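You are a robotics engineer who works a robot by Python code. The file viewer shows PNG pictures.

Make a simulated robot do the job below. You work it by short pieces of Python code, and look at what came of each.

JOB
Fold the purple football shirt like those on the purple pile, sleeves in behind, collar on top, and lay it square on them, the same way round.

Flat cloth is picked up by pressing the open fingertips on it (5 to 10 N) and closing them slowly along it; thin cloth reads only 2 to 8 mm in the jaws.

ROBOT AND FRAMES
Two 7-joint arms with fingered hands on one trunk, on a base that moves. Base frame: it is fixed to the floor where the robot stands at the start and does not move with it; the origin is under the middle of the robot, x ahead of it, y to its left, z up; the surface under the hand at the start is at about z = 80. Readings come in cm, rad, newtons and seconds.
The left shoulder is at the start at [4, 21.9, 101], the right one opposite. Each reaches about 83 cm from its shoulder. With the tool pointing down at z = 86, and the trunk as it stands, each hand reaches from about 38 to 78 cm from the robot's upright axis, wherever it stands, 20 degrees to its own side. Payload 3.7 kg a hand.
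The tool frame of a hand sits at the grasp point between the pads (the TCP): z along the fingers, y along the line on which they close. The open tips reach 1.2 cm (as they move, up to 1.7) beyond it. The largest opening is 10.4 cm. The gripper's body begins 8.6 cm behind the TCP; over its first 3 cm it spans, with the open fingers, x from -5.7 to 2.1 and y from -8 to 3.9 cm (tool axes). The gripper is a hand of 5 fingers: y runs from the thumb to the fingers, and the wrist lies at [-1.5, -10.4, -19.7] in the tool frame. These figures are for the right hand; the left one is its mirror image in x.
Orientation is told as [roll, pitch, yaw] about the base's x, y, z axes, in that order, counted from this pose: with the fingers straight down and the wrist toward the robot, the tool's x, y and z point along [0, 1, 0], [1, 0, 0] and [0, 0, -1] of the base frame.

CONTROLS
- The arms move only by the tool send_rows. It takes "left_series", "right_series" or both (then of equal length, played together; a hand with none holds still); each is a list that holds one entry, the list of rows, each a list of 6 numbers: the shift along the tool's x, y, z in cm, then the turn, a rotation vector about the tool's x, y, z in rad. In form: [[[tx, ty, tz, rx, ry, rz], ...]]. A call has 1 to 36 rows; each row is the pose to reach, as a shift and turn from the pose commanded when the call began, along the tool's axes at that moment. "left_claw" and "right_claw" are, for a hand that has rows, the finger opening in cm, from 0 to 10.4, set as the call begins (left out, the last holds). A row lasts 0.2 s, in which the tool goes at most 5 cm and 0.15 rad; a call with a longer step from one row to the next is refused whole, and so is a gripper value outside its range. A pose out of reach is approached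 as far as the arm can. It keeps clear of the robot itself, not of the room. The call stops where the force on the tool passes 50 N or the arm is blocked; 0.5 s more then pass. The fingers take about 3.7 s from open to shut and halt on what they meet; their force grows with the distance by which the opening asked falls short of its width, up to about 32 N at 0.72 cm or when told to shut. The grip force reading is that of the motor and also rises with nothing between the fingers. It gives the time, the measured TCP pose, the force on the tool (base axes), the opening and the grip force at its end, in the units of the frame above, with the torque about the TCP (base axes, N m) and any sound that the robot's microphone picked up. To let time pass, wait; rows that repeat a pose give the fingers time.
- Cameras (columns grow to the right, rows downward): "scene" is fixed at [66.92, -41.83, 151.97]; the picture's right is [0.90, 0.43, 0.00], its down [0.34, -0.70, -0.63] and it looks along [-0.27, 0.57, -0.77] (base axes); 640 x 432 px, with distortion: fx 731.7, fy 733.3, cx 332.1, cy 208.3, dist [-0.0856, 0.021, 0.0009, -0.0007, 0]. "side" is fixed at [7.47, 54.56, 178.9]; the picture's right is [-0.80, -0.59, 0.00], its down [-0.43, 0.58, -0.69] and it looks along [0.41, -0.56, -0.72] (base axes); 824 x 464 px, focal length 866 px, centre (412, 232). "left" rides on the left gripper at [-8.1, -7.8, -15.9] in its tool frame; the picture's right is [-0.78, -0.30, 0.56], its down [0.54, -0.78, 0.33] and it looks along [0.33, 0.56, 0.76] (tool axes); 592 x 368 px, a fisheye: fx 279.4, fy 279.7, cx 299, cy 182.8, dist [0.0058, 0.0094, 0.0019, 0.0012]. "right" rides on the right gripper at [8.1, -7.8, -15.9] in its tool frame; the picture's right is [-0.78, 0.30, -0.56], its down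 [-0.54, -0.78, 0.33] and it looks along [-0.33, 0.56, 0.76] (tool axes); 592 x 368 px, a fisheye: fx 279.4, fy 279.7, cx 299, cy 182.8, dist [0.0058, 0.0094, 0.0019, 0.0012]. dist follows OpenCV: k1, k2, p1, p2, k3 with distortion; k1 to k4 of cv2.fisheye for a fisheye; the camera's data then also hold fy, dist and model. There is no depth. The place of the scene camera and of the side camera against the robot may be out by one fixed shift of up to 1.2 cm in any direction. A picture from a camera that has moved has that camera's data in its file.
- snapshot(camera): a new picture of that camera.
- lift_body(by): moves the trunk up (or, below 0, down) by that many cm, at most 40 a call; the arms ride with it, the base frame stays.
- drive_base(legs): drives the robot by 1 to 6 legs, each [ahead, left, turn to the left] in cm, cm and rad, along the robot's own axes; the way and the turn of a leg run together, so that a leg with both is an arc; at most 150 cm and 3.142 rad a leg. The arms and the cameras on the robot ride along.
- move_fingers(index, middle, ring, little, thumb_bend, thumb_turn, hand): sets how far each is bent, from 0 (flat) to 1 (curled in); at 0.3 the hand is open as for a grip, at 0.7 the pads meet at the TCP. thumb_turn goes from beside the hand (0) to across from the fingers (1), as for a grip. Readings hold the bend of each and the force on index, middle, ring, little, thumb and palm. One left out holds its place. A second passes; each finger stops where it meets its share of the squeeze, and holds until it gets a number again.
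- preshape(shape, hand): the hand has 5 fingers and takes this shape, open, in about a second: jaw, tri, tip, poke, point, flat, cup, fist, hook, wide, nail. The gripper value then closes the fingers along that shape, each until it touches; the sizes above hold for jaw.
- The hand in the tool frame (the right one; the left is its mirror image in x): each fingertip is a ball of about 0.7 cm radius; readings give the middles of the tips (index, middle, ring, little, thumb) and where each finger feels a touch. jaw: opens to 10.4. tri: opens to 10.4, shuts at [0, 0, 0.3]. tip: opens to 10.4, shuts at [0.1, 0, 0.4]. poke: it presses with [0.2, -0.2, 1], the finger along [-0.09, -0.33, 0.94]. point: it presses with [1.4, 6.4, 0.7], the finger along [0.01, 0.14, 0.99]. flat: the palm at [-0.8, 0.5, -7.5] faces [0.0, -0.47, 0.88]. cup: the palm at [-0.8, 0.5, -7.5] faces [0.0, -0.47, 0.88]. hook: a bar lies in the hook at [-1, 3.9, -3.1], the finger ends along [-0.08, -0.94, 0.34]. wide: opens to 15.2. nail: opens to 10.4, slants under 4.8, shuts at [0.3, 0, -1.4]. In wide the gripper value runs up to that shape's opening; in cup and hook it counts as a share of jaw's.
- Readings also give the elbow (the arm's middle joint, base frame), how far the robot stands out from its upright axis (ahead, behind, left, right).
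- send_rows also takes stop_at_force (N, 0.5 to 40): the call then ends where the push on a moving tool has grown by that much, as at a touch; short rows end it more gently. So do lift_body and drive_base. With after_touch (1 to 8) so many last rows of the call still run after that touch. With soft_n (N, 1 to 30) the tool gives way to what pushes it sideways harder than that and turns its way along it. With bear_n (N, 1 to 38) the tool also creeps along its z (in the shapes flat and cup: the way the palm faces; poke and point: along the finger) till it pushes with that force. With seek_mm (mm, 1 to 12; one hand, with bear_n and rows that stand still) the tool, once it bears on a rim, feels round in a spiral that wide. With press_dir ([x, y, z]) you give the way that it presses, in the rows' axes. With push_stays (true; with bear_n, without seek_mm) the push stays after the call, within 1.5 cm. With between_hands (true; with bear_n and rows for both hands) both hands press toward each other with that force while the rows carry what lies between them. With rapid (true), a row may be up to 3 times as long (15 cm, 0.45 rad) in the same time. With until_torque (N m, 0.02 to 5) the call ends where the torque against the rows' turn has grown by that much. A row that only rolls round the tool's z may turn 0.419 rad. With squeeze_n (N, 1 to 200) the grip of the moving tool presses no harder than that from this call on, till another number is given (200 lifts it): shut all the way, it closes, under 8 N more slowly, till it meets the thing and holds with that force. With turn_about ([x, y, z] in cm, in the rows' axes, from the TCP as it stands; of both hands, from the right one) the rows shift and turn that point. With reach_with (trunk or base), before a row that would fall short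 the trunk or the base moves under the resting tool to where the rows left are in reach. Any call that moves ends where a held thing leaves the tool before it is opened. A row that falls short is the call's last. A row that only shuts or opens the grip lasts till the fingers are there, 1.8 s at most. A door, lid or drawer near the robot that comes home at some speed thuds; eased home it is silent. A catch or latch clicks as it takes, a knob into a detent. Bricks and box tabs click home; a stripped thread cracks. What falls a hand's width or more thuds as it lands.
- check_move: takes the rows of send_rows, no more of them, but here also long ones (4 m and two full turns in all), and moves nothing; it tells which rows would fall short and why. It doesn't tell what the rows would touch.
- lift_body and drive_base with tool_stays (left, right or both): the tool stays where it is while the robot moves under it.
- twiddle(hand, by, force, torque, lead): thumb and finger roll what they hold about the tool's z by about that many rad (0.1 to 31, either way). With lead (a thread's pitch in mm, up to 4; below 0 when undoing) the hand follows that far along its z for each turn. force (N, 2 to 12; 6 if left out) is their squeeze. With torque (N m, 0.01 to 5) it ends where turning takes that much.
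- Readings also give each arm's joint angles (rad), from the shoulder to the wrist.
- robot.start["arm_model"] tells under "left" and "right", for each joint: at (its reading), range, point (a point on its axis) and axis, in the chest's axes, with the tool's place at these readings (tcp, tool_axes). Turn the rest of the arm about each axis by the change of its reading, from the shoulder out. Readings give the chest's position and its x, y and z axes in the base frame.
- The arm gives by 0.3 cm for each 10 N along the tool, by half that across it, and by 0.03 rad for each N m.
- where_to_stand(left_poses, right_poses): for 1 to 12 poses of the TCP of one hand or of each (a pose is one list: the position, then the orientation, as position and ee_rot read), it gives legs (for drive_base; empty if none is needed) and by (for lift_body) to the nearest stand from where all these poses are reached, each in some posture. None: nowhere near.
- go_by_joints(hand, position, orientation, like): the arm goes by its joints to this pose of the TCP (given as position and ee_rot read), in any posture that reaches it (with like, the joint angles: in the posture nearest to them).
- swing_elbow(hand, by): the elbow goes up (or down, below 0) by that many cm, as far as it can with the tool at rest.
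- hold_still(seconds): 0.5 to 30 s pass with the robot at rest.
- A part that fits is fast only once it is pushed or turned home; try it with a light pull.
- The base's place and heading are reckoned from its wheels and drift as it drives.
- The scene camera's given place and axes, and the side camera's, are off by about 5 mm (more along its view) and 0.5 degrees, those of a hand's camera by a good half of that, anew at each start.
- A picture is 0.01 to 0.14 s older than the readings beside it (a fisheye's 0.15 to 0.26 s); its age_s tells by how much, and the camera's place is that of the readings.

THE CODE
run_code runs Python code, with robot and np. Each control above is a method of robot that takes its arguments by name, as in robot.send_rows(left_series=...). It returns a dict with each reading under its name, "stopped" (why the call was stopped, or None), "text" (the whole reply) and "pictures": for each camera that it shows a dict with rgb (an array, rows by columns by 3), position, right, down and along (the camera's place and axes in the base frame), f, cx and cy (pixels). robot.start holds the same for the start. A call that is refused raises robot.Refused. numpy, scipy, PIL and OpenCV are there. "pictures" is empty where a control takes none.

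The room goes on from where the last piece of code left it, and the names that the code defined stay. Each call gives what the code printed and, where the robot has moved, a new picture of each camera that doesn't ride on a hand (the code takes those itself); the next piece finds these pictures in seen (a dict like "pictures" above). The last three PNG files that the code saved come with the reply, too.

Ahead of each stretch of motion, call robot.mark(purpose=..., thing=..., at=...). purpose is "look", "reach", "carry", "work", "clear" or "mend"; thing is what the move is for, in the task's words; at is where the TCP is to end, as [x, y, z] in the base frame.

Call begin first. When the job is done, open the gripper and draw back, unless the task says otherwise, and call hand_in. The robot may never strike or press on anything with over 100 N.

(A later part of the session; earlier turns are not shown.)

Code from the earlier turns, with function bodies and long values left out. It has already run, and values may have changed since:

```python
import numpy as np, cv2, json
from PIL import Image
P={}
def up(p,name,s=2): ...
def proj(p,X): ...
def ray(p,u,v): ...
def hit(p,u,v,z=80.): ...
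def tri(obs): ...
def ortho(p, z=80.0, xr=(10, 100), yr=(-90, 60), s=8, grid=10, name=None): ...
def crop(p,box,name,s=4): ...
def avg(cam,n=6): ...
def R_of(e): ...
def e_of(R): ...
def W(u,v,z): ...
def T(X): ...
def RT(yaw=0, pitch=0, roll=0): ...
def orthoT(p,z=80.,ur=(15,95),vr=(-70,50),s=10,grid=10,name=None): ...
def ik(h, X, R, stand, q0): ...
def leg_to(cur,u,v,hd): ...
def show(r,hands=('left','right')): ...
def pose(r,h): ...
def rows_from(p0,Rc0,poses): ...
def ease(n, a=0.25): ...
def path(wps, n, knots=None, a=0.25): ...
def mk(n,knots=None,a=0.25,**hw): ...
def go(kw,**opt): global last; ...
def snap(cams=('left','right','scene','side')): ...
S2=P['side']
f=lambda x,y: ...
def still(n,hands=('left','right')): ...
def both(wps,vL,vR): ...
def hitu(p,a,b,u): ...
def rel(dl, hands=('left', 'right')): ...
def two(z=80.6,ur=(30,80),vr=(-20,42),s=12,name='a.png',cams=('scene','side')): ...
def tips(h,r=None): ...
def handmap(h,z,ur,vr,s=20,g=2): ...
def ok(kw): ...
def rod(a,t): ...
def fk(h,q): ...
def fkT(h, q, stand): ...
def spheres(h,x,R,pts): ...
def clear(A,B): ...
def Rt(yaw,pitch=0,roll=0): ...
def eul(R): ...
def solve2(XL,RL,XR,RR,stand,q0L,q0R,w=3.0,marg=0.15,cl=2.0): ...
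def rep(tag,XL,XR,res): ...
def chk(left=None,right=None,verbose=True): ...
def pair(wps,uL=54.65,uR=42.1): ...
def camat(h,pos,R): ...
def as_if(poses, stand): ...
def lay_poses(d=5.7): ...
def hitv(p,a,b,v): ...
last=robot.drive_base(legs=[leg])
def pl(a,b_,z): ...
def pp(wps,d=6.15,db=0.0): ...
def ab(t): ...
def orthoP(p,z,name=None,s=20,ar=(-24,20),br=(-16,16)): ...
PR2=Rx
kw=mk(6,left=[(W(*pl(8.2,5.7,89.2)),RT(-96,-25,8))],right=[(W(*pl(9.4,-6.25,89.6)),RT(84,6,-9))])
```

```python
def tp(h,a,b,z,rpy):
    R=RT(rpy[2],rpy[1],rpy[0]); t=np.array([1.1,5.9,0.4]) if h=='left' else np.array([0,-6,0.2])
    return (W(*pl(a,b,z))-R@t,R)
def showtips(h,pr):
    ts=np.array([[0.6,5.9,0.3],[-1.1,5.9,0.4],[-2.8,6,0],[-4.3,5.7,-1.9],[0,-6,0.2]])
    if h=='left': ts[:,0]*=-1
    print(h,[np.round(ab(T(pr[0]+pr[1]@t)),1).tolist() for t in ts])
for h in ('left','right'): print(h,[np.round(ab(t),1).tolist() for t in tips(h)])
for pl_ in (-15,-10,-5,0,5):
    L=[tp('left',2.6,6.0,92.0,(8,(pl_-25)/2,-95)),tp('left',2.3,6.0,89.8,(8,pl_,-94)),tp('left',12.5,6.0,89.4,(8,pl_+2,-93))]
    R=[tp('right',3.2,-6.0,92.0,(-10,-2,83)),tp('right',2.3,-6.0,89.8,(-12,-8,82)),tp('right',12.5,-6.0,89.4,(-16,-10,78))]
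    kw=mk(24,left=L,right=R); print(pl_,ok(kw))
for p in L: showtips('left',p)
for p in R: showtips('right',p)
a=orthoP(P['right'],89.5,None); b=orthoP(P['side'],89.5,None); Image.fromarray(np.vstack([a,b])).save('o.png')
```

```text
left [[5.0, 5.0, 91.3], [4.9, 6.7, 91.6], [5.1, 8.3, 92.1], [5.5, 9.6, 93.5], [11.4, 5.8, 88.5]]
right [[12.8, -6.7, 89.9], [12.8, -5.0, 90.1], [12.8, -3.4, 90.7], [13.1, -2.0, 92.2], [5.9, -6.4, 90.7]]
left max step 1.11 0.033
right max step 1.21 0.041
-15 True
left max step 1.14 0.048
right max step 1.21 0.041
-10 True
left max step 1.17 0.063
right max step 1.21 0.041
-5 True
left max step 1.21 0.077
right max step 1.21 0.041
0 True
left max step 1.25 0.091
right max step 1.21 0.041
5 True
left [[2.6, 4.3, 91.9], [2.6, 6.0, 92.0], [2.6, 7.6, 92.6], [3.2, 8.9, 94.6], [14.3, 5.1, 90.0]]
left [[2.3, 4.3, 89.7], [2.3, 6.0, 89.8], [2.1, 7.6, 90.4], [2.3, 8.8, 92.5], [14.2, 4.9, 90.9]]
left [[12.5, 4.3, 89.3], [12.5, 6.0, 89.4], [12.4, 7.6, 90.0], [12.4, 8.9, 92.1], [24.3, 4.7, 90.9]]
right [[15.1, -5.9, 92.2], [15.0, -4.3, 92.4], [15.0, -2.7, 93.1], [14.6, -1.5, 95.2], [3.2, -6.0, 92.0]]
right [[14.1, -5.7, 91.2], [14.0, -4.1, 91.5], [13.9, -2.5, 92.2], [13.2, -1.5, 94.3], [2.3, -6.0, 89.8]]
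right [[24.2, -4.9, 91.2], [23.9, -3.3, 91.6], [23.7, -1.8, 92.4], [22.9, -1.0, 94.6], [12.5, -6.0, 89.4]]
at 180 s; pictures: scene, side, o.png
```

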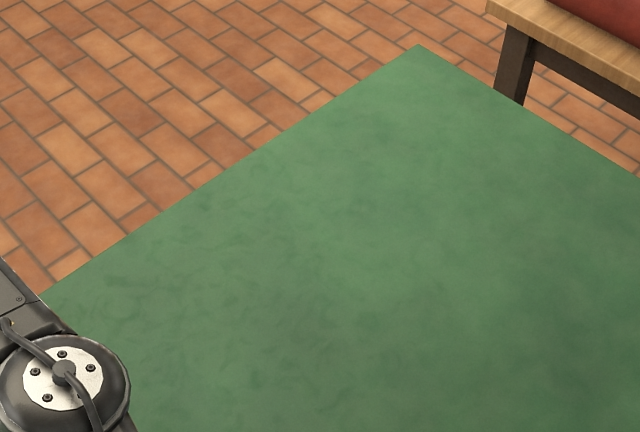

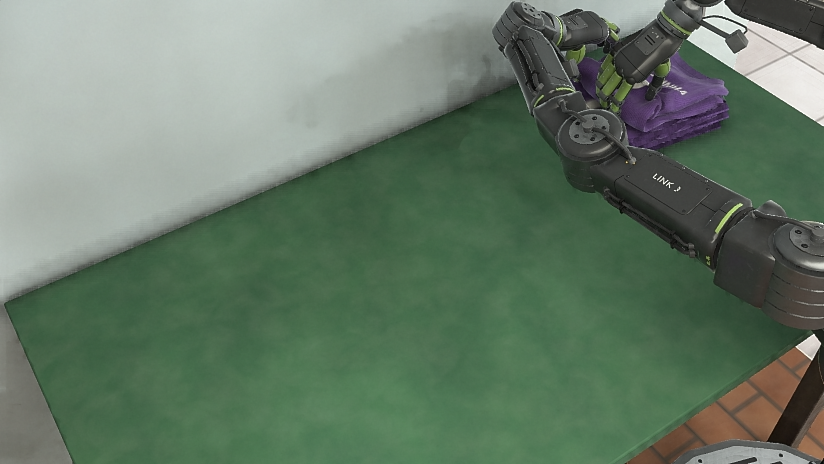

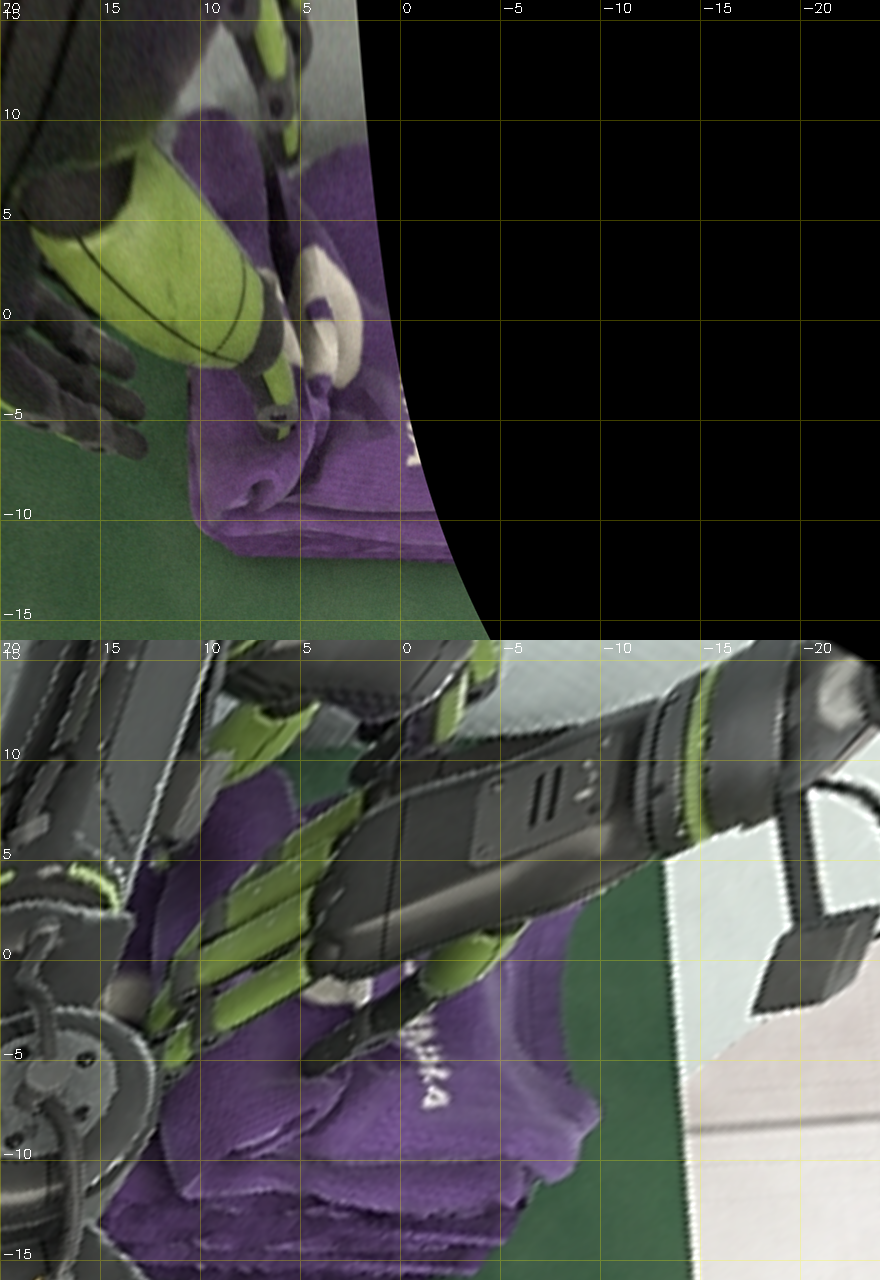

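```python
L=[tp('left',2.9,6.0,92.0,(7,-12,-95)),tp('left',3.0,6.0,89.7,(6,0,-94))]
R=[tp('right',3.0,-6.0,92.2,(-10,-2,83)),tp('right',2.1,-6.0,89.8,(-12,-8,82))]
kw=mk(12,knots=[0,0.55,1],left=L,right=R)
if ok(kw):
    robot.mark(purpose='reach',thing='curled fold end of the purple football shirt',at=L[-1][0].tolist())
    go(kw,left_claw=10.4,right_claw=10.4)
for h in ('left','right'): print(h,[np.round(ab(t),1).tolist() for t in tips(h)])
snap(); up(P['right'],'r.png'); up(P['left'],'l.png'); crop(P['side'],(530,0,824,200),'s.png',4)
```

```text
left max step 0.31 0.048
right max step 0.57 0.026
t 185.8 stopped None
left uvz [ 74.79 -41.11  89.97] rpy [  6.3  -0.2 -94.3] F [-0.07  0.19  0.3 ] w 10.04 g 0.1 ff [0.1, 0.0, 0.0, 0.0, 0.0, 0.0] q [ 1.59  0.36 -1.43  0.56  2.01 -1.31 -1.22]
right uvz [ 64.19 -41.26  90.77] rpy [-12.   -7.6  82.1] F [-0.24 -0.51 -0.6 ] w 10.39 g 0.0 ff [0.1, 0.0, 0.1, 0.0, 0.0, 0.0] q [ 1.54 -0.   -1.39  0.87  1.95 -1.06 -1.06]
base [  6.   -36.95] -18.3 chest z 106.46
left [[2.9, 4.3, 89.7], [2.9, 6.0, 89.7], [3.0, 7.5, 90.2], [3.1, 8.9, 92.4], [14.9, 4.9, 89.7]]
right [[13.9, -5.8, 91.2], [13.7, -4.2, 91.4], [13.7, -2.7, 92.0], [13.0, -1.5, 94.3], [2.2, -6.1, 89.8]]
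at 186 s; pictures: scene, side, r.png, l.png, s.png
```

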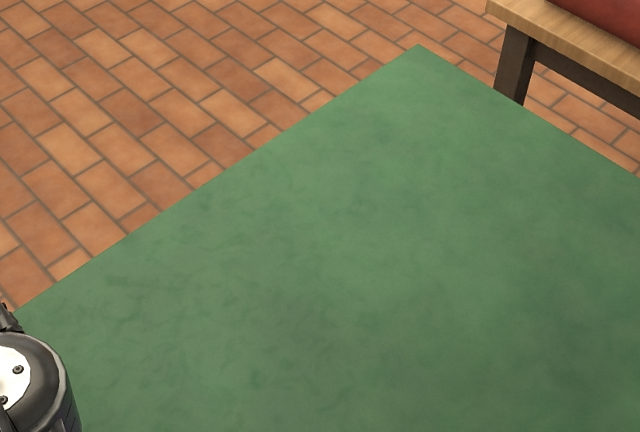

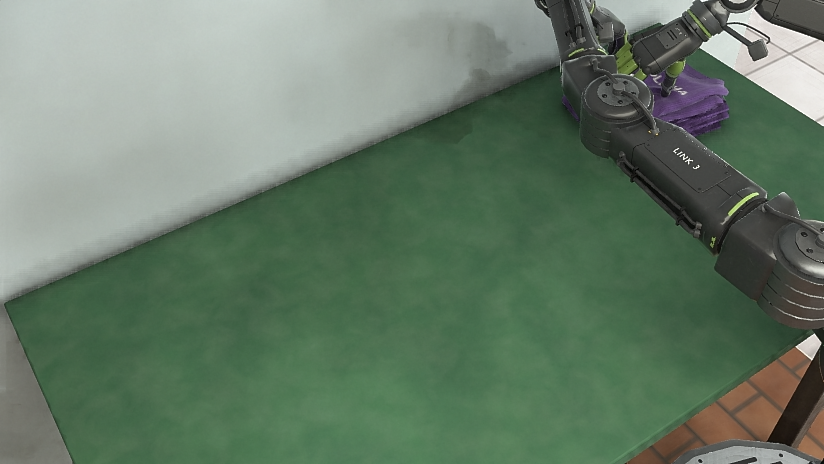

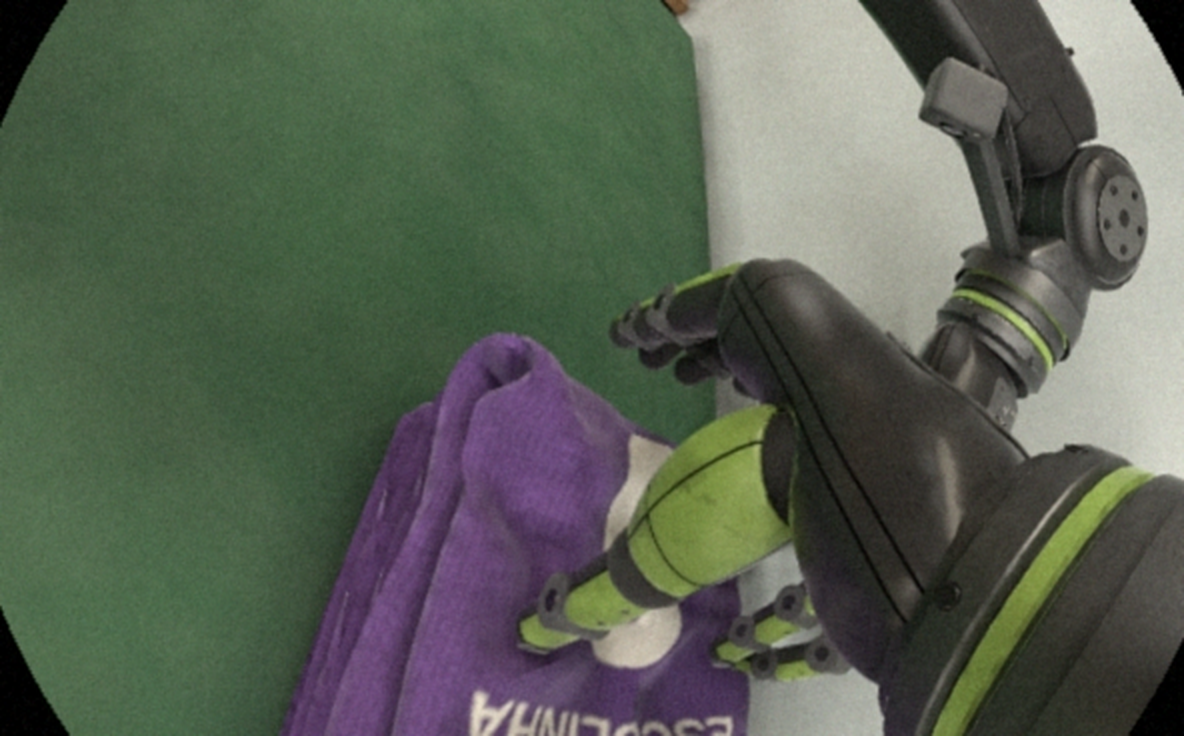

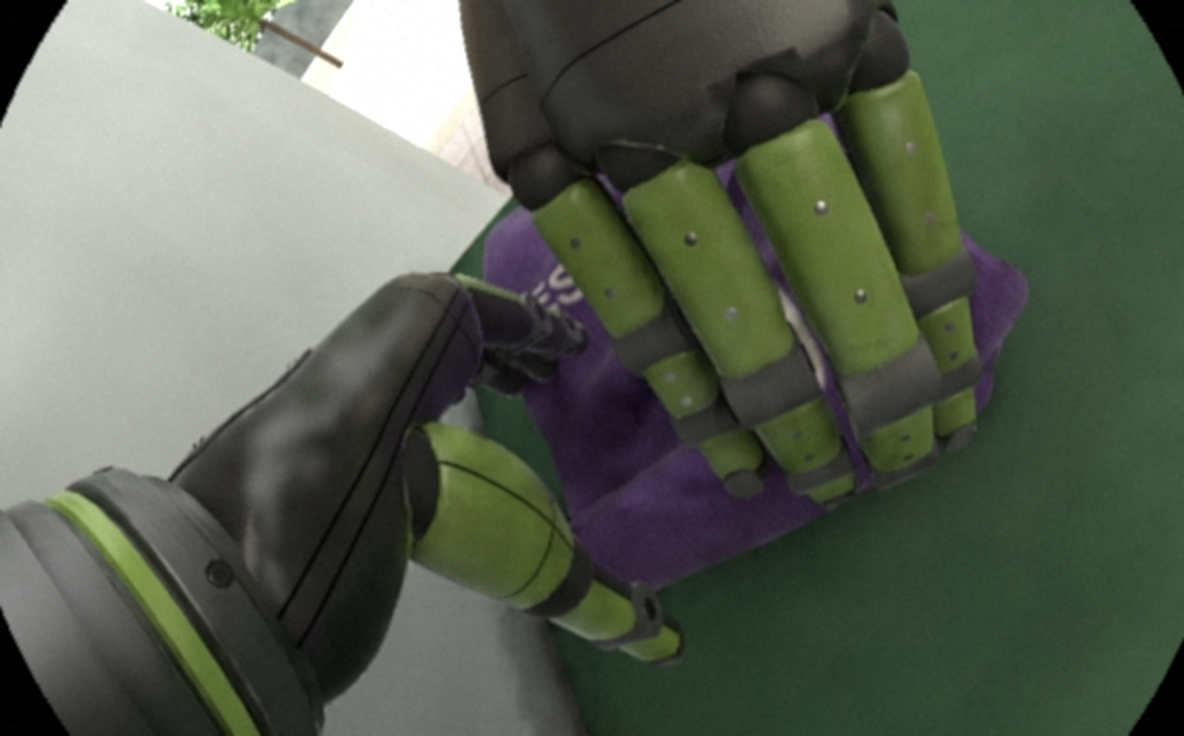

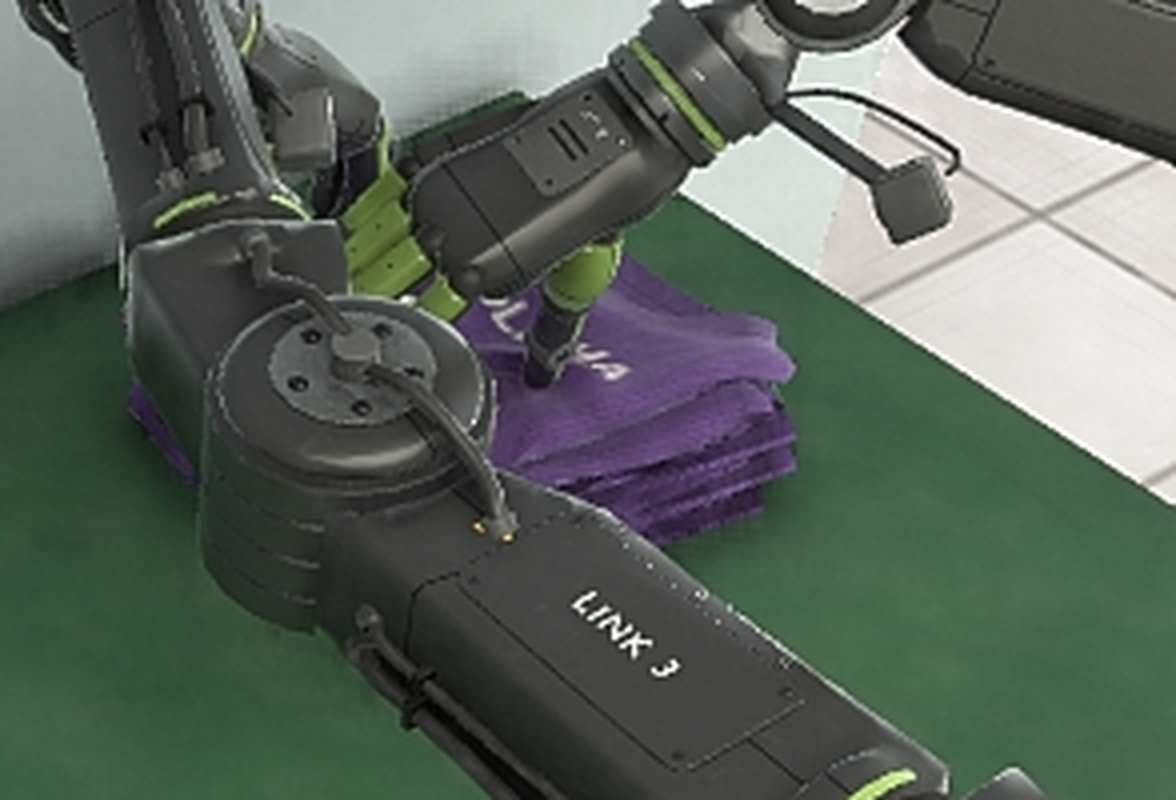

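```python
a=orthoP(P['right'],88.5,None); b=orthoP(P['left'],88.5,None); Image.fromarray(np.vstack([a,b])).save('o.png')
PA={k:v for k,v in P.items()}
print(np.round(ab(T(np.array(P['right']['position']))),1),np.round(ab(T(np.array(P['left']['position']))),1))
L=[tp('left',3.5,5.5,94,(6,-3,-94)),tp('left',14,-1,103,(8,-10,-85))]
R=[tp('right',2.1,-6.5,94,(-12,-6,82)),tp('right',-8,-12,104,(-10,0,75))]
kw=mk(12,left=L,right=R); print(ok(kw))
```

```text
[ -0.9 -17.5 103.5] [ 16.8  -4.8 104.9]
left max step 2.27 0.032
right max step 2.23 0.026
True
at 186 s; pictures: scene, side, o.png
```

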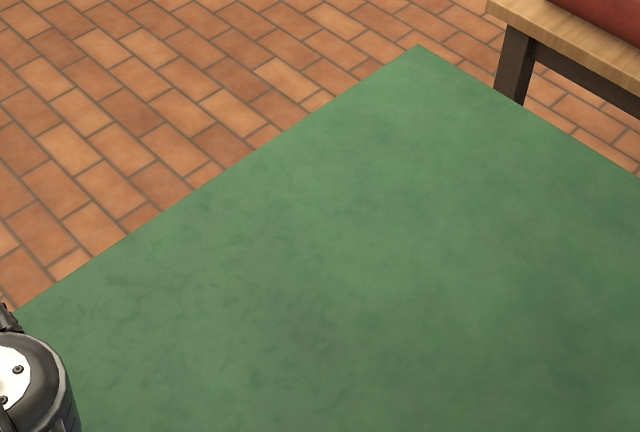

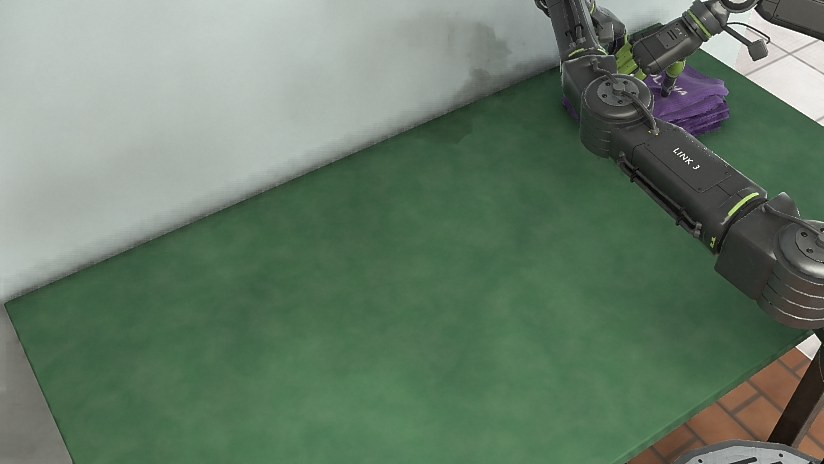

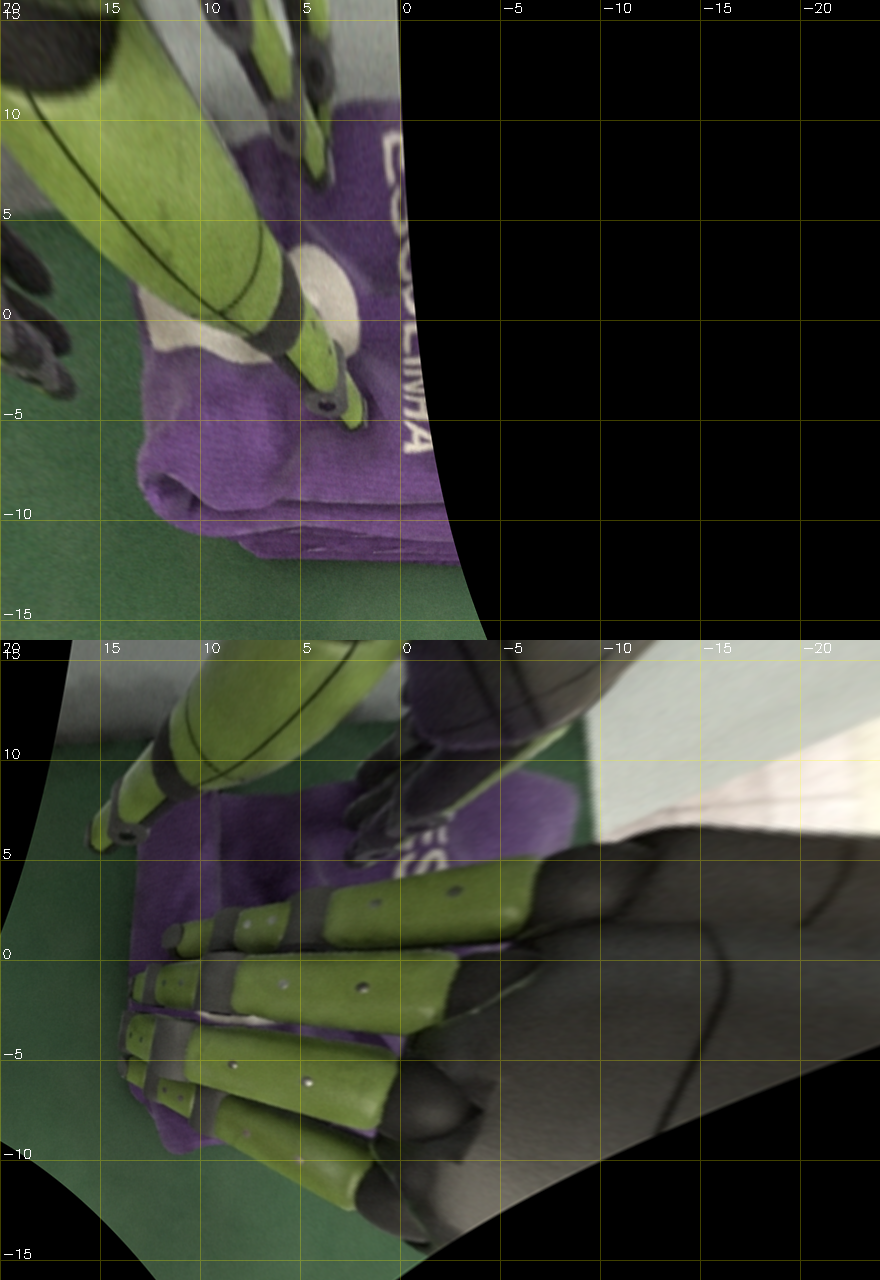

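```python
def camat(h,pr):
    p,R=pr; c=dict(P[h]); p0,R0=pose(last,h)
    M=R@R0.T
    c['position']=(p+M@(np.array(P[h]['position'])-p0)).tolist()
    for k in ('right','down','along'): c[k]=(M@np.array(P[h][k])).tolist()
    return c
cor=[W(*pl(a,b,88)) for a,b in ((13,-10),(13,10),(-12,10),(-12,-10))]
for uvz,rpy in [((56,-58,102),(0,0,30)),((58,-60,102),(-5,0,45)),((60,-62,103),(-5,0,50)),((55,-62,103),(0,0,20)),((60,-62,104),(-10,-5,60))]:
    pr=(W(*uvz),RT(rpy[2],rpy[1],rpy[0]))
    R=[tp('right',2.1,-6.5,94,(-12,-6,82)),pr]
    kw=mk(16,right=R); print(uvz,rpy,ok(kw),np.round(2*proj(camat('right',pr),np.array(cor))).tolist())
for uvz,rpy in [((62,-12,102),(0,-5,-60)),((65,-15,102),(0,-10,-75)),((62,-10,102),(0,-10,-80))]:
    pr=(W(*uvz),RT(rpy[2],rpy[1],rpy[0]))
    L=[tp('left',3.5,5.8,94,(6,-2,-94)),pr]
    kw=mk(16,left=L); print(uvz,rpy,ok(kw),np.round(2*proj(camat('left',pr),np.array(cor))).tolist())
```

```text
right max step 2.49 0.126
(56, -58, 102) (0, 0, 30) True [[338.0, 175.0], [559.0, 140.0], [705.0, 398.0], [513.0, 529.0]]
right max step 2.68 0.089
(58, -60, 102) (-5, 0, 45) True [[380.0, 133.0], [600.0, 167.0], [681.0, 449.0], [448.0, 513.0]]
right max step 2.9 0.077
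(60, -62, 103) (-5, 0, 50) True [[375.0, 120.0], [593.0, 171.0], [653.0, 453.0], [400.0, 487.0]]
right max step 3.0 0.148
(55, -62, 103) (0, 0, 20) True [[263.0, 147.0], [477.0, 85.0], [651.0, 315.0], [474.0, 460.0]]
right max step 2.92 0.052
(60, -62, 104) (-10, -5, 60) True [[398.0, 145.0], [590.0, 232.0], [615.0, 507.0], [368.0, 493.0]]
left max step 3.91 0.076
(62, -12, 102) (0, -5, -60) True [[795.0, 185.0], [581.0, 228.0], [635.0, 58.0], [799.0, 3.0]]
left max step 3.48 0.044
(65, -15, 102) (0, -10, -75) True [[778.0, 242.0], [562.0, 328.0], [586.0, 156.0], [739.0, 75.0]]
left max step 4.18 0.032
(62, -10, 102) (0, -10, -80) True [[706.0, 226.0], [522.0, 321.0], [540.0, 171.0], [674.0, 87.0]]
at 186 s; pictures: scene, side
```

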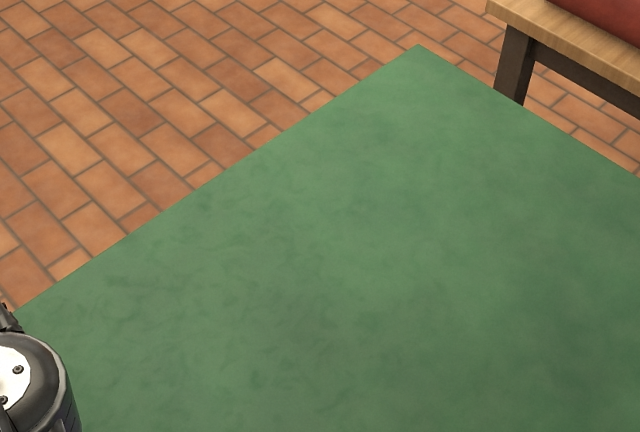

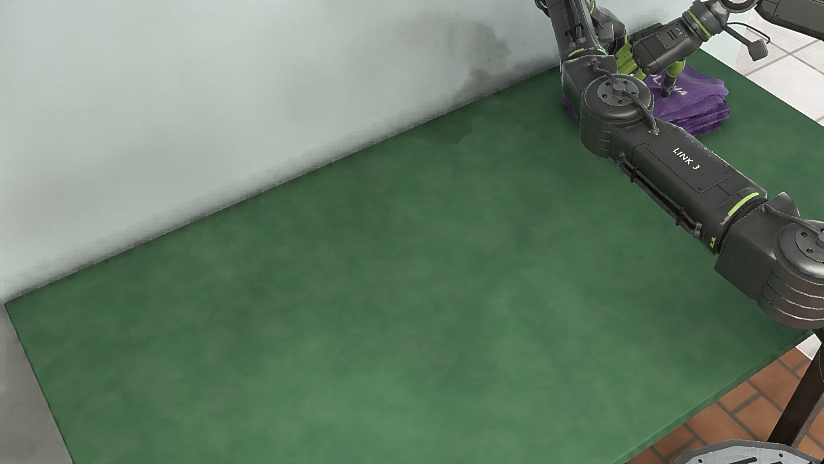

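```python
prR=(W(58,-63,103),RT(45,0,-5)); prL=(W(66,-14,102),RT(-78,-12,0))
L=[tp('left',3.5,5.8,94,(6,-2,-94)),prL]
R=[tp('right',2.1,-6.5,94,(-12,-6,82)),prR]
kw=mk(16,knots=[0,0.22,1],left=L,right=R)
if ok(kw):
    robot.mark(purpose='clear',thing='purple football shirt',at=prR[0].tolist())
    go(kw)
snap(); up(P['right'],'r.png'); up(P['left'],'l.png'); crop(P['side'],(530,0,824,200),'s.png',4)
```

```text
left max step 4.0 0.045
right max step 3.34 0.096
t 189.8 stopped None
left uvz [ 65.87 -14.05 102.11] rpy [ -0.2 -12.  -77.6] F [-0.23  0.34 -0.2 ] w 10.04 g 0.1 ff [0.0, 0.0, 0.0, 0.1, 0.0, 0.1] q [ 1.7   1.22 -1.29  1.21  2.19 -1.48 -0.95]
right uvz [ 57.76 -63.   103.  ] rpy [-4.8 -0.1 44.7] F [ 0.35 -0.09  0.  ] w 10.39 g 0.1 ff [0.0, 0.0, 0.0, 0.0, 0.0, 0.0] q [ 1.85  0.53 -1.49  1.29  1.88 -1.21 -0.34]
base [  6.   -36.95] -18.3 chest z 106.46
at 190 s; pictures: scene, side, r.png, l.png, s.png
```

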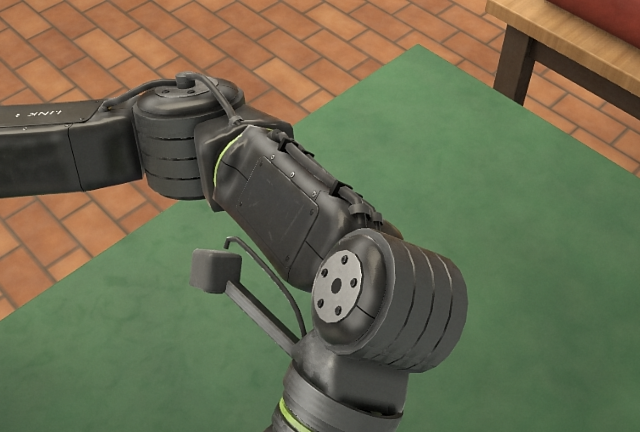

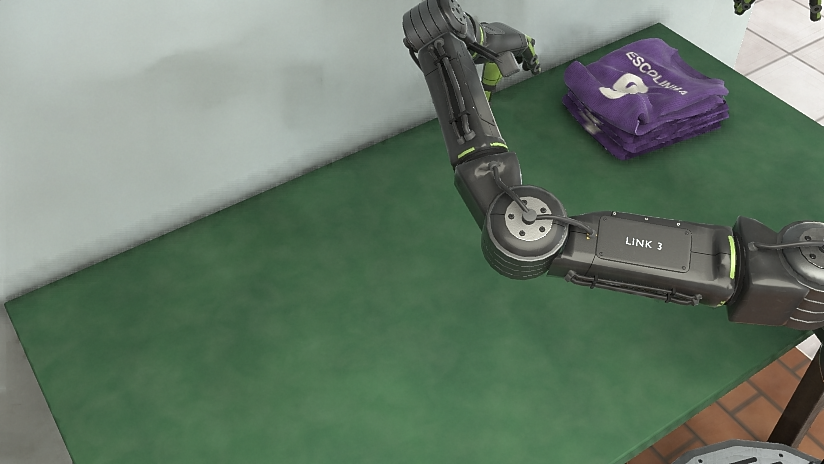

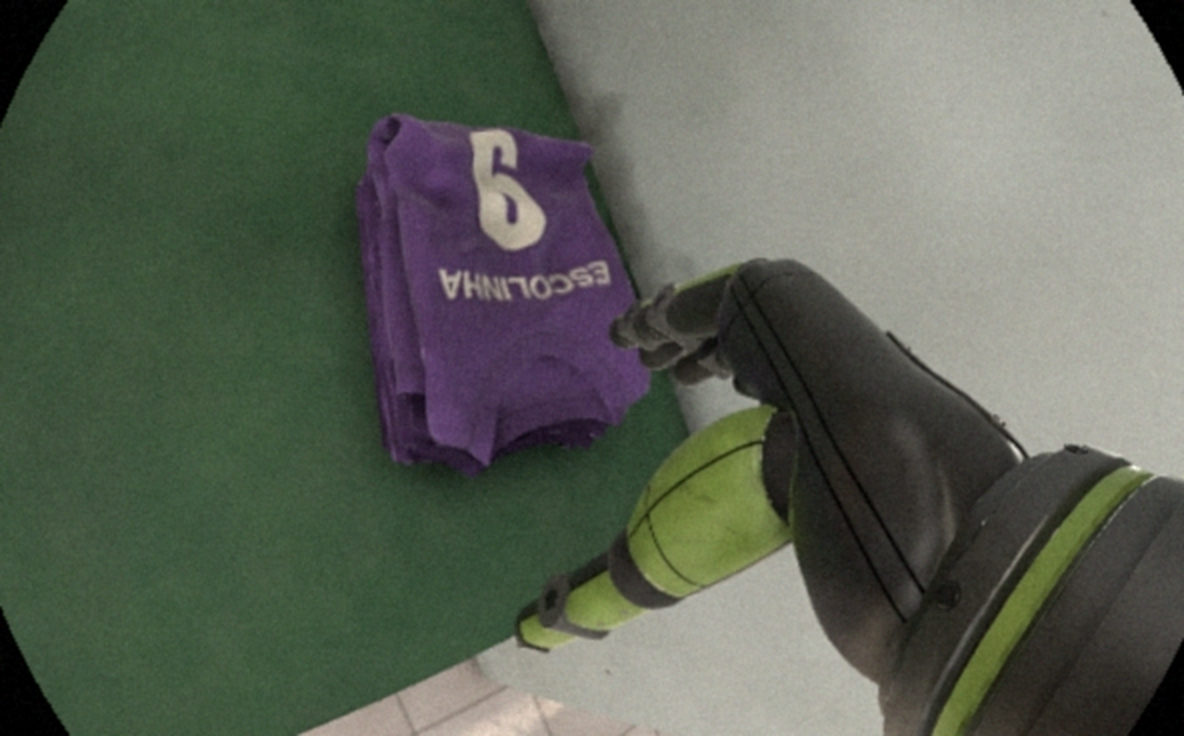

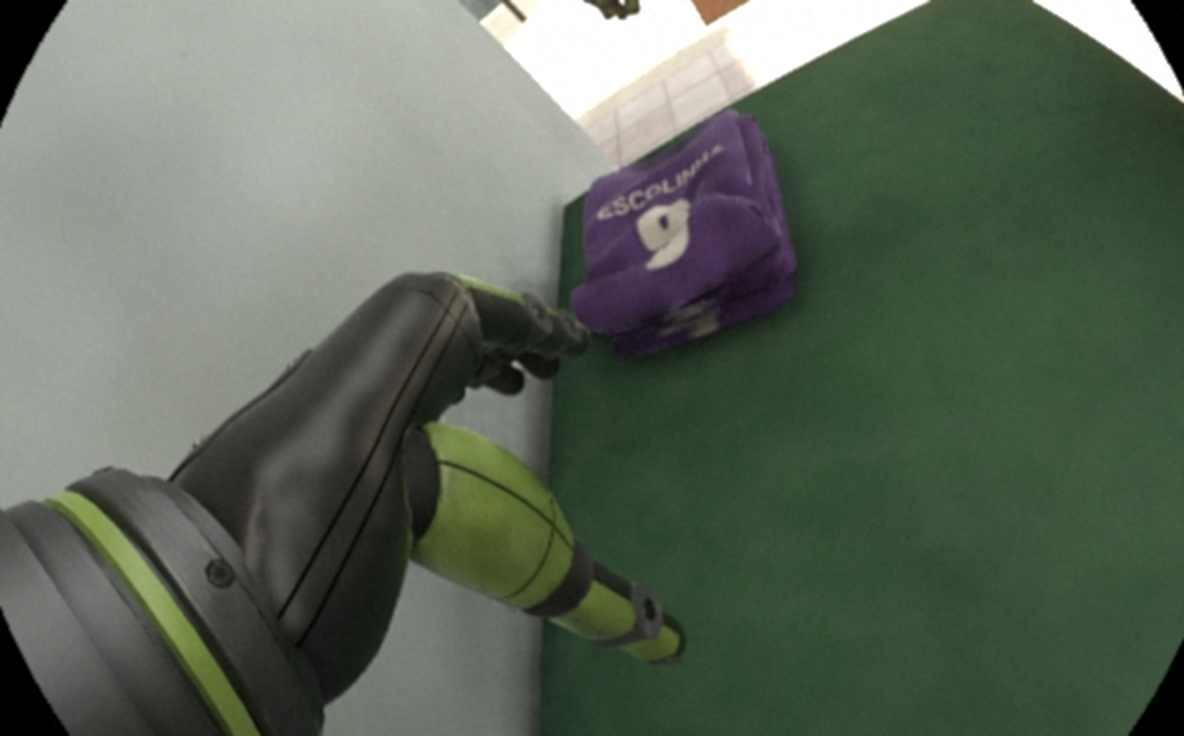

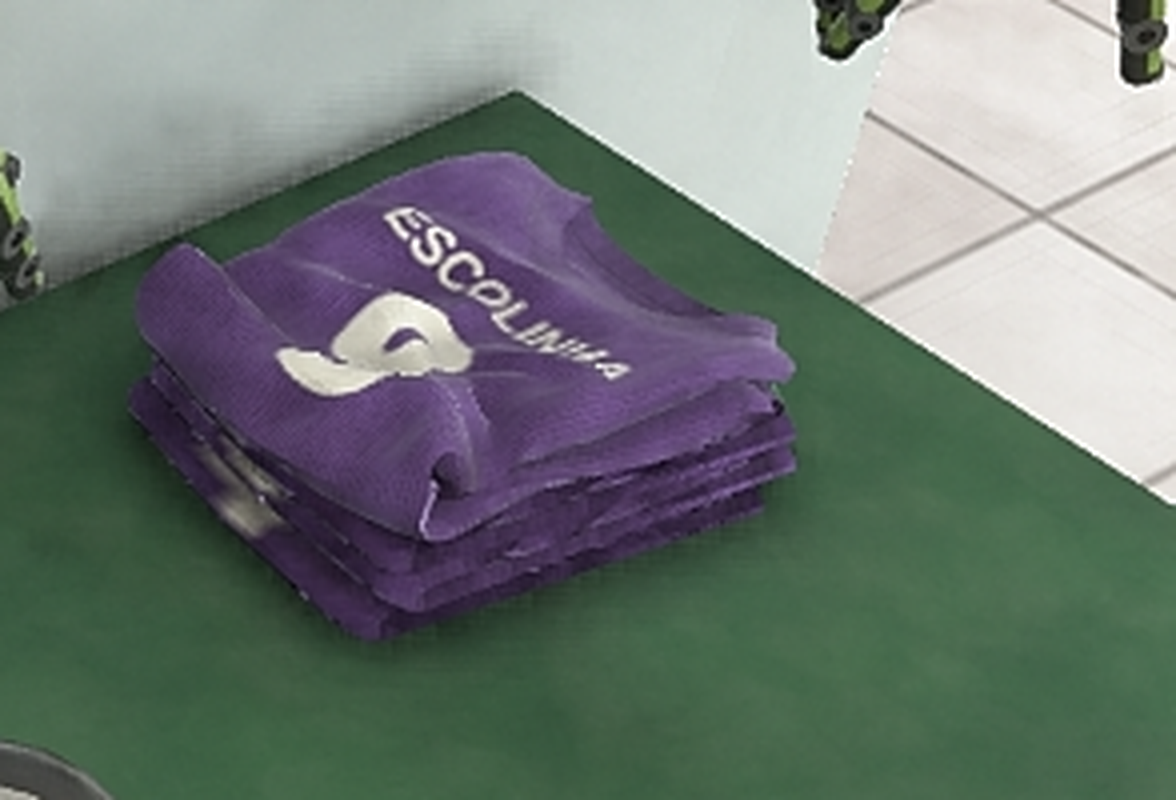

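```python
PB={k:v for k,v in P.items()}
def avgsnap(c,n=6):
    ps=[robot.snapshot(camera=c)['pictures'][c] for _ in range(n)]
    p=dict(ps[-1]); p['rgb']=np.mean([q['rgb'].astype(float) for q in ps],axis=0).astype(np.uint8); return p
for c in ('right','left','side'): PB[c]=avgsnap(c)
def enh(im,g=0.7): return (255*(im/255.)**g).astype(np.uint8)
a=orthoP(PB['right'],88.5,None); b=orthoP(PR2,86.2,None); Image.fromarray(enh(np.vstack([a,b]))).save('o.png')
def cr(p,box,s): 
    x0,y0,x1,y1=box; return cv2.resize(p['rgb'][y0:y1,x0:x1],None,fx=s,fy=s,interpolation=cv2.INTER_CUBIC)
Image.fromarray(enh(np.vstack([cr(PB['side'],(550,25,745,170),5),cr(S2,(550,25,745,170),5)]))).save('s.png')
Image.fromarray(enh(np.hstack([cr(PB['right'],(170,45,340,245),5),cr(PB['left'],(275,20,410,220),5)]))).save('r.png')
```

```text
at 190 s; pictures: o.png, s.png, r.png
```

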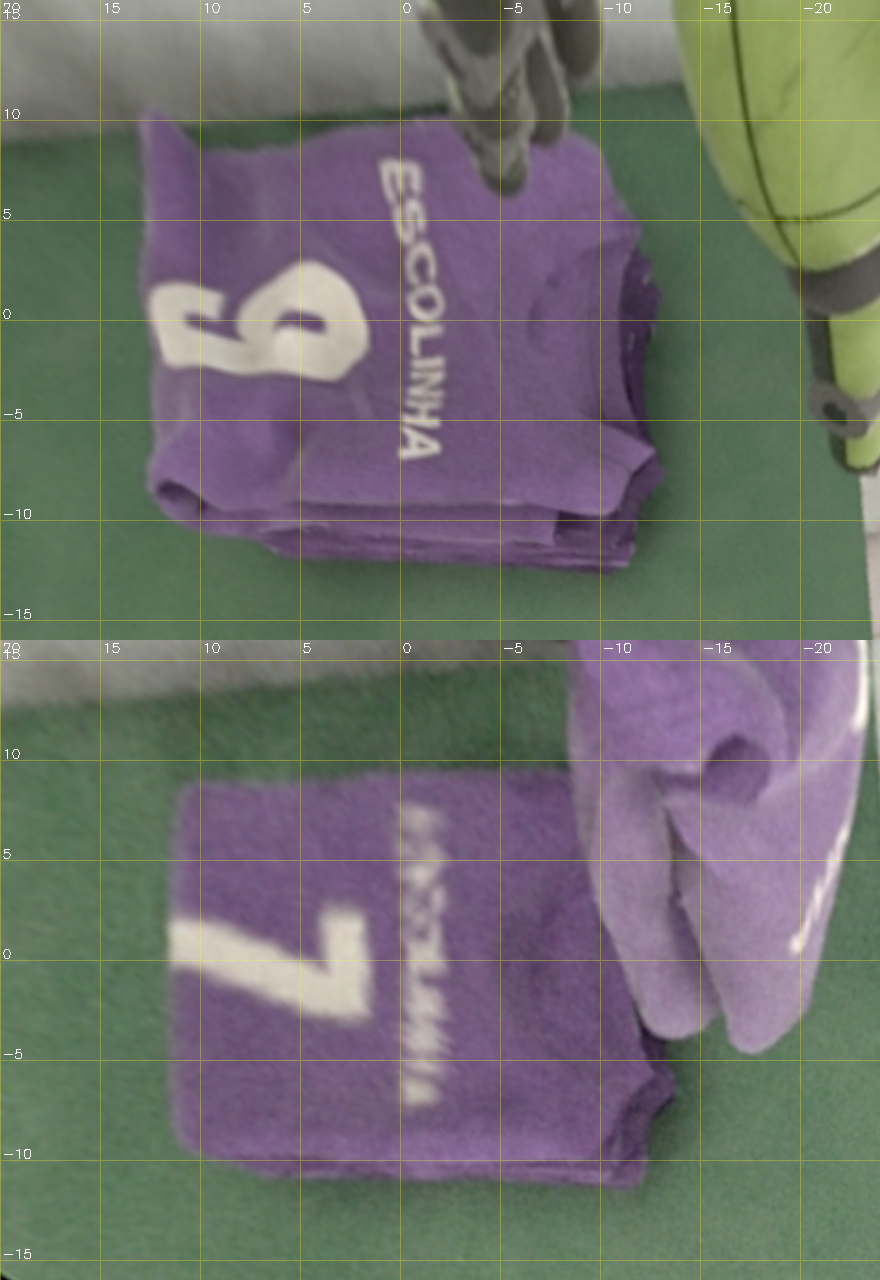

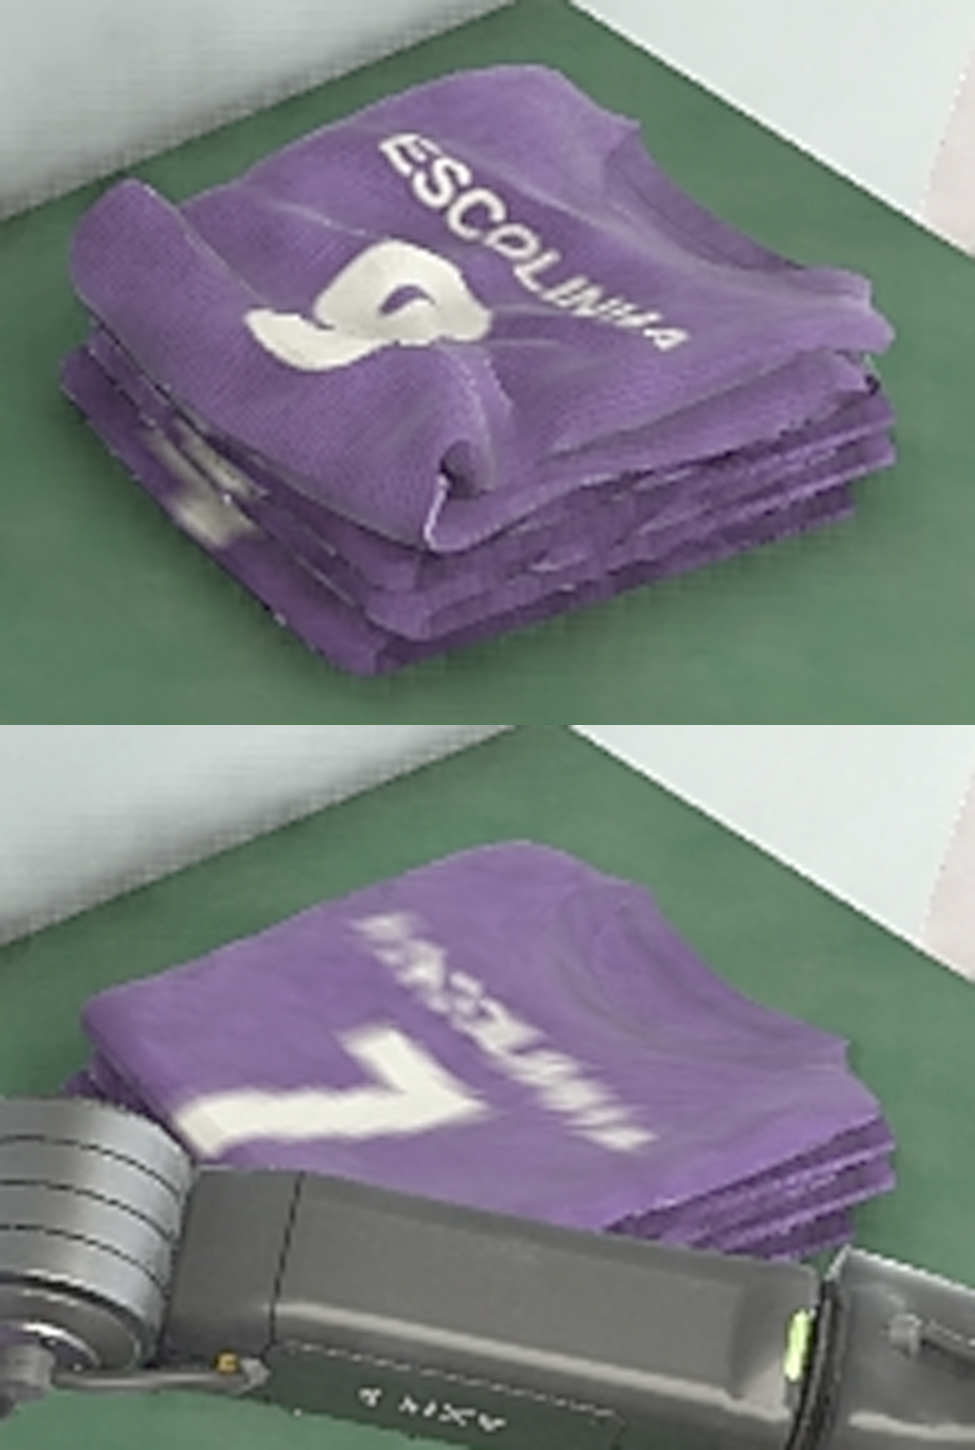

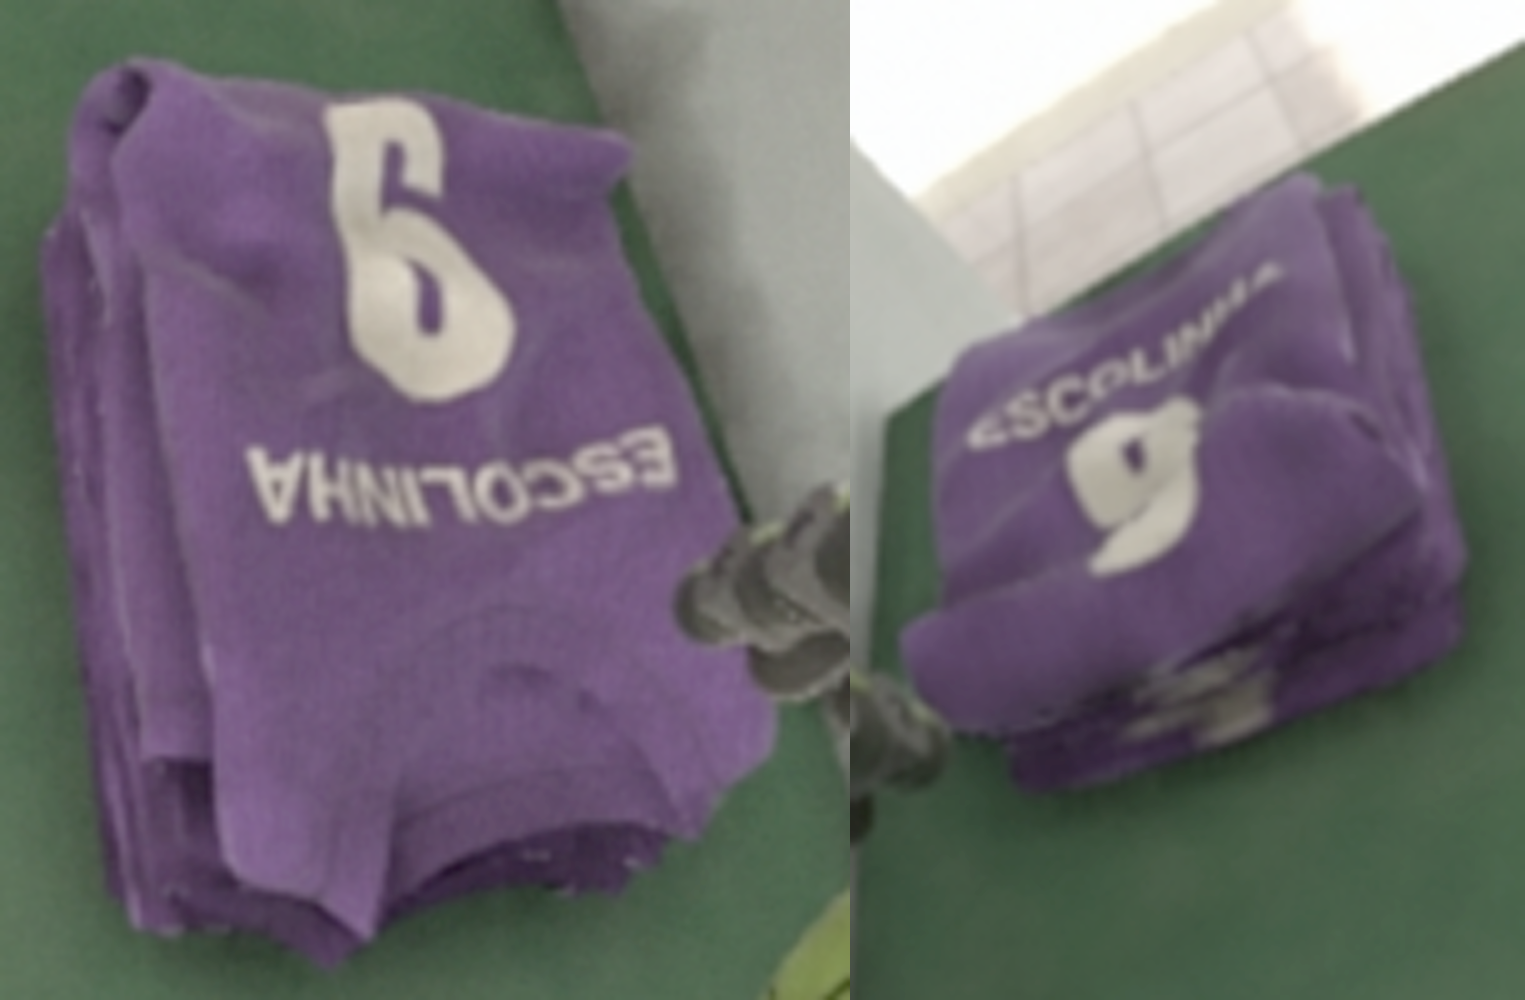

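```python
def S_(x,y): return (PB['side'],550+(x+.5)/5-.5,25+(y+.5)/5-.5)
def R_(x,y): return (PB['right'],170+(x+.5)/5-.5,45+(y+.5)/5-.5)
def L_(x,y): return (PB['left'],275+(x-850+.5)/5-.5,20+(y+.5)/5-.5)
pts={'far corner':[S_(128,180),R_(630,145),L_(908,632)],
'E bottom-left':[S_(380,155),R_(668,428),L_(968,447)],
'A bottom right':[S_(672,350),R_(248,450),L_(1283,277)],
'9 hole':[S_(405,297),R_(428,305),L_(1135,458)],
'9 tail':[S_(255,315),R_(438,190),L_(1110,550)],
'9 bottom':[S_(300,368),R_(330,105)],
'near eye':[S_(458,460),R_(128,95),L_(1375,430)],
'near bump':[S_(450,358),L_(1270,388)],
'near fold corner':[S_(432,548),L_(1420,505)],
'collar near':[S_(868,278),R_(372,938)],
'collar far':[S_(638,123),R_(698,835)],
'shoulder near':[S_(890,340),R_(235,880),L_(1305,178)],
}
for k,o in pts.items():
    X,res=tri(o); print(k,np.round(ab(T(X)),1),np.round(res,2))
def S2_(x,y): return (S2,550+(x+.5)/5-.5,25+(y-725+.5)/5-.5)
# height map by photo-consistency
def gray(p): 
    im=p['rgb'].astype(np.float32); return im
ims=[]
for z in (87.5,88.5,89.5,90.5):
    ims.append(np.vstack([orthoP(PB[c],z,None,s=12,ar=(-16,18),br=(-14,14)) for c in ('right','left','side')]))
Image.fromarray(enh(np.hstack(ims))).save('o.png')
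```

```text
far corner [10.4  7.8 90.7] [0.45 0.09 0.49]
E bottom-left [ 0.2  6.5 89.6] [0.43 0.35 0.37]
A bottom right [-0.7 -7.5 89.4] [0.6  0.24 0.55]
9 hole [ 4.5 -0.4 88.8] [0.54 0.08 0.54]
9 tail [ 9.   1.1 88.7] [0.52 0.1  0.52]
9 bottom [10.7 -2.8 89.9] [0.21 0.21]
near eye [10.  -9.4 89.9] [0.62 0.02 0.62]
near bump [ 8.5 -6.9 91.8] [0.57 0.57]
near fold corner [10.2 -9.4 86.3] [0.51 0.51]
collar near [-12.7  -5.8  87.4] [0.04 0.04]
collar far [-11.9   5.4  87.6] [0.12 0.12]
shoulder near [-10.7  -8.8  86.9] [0.39 0.16 0.32]
at 190 s; pictures: o.png
```

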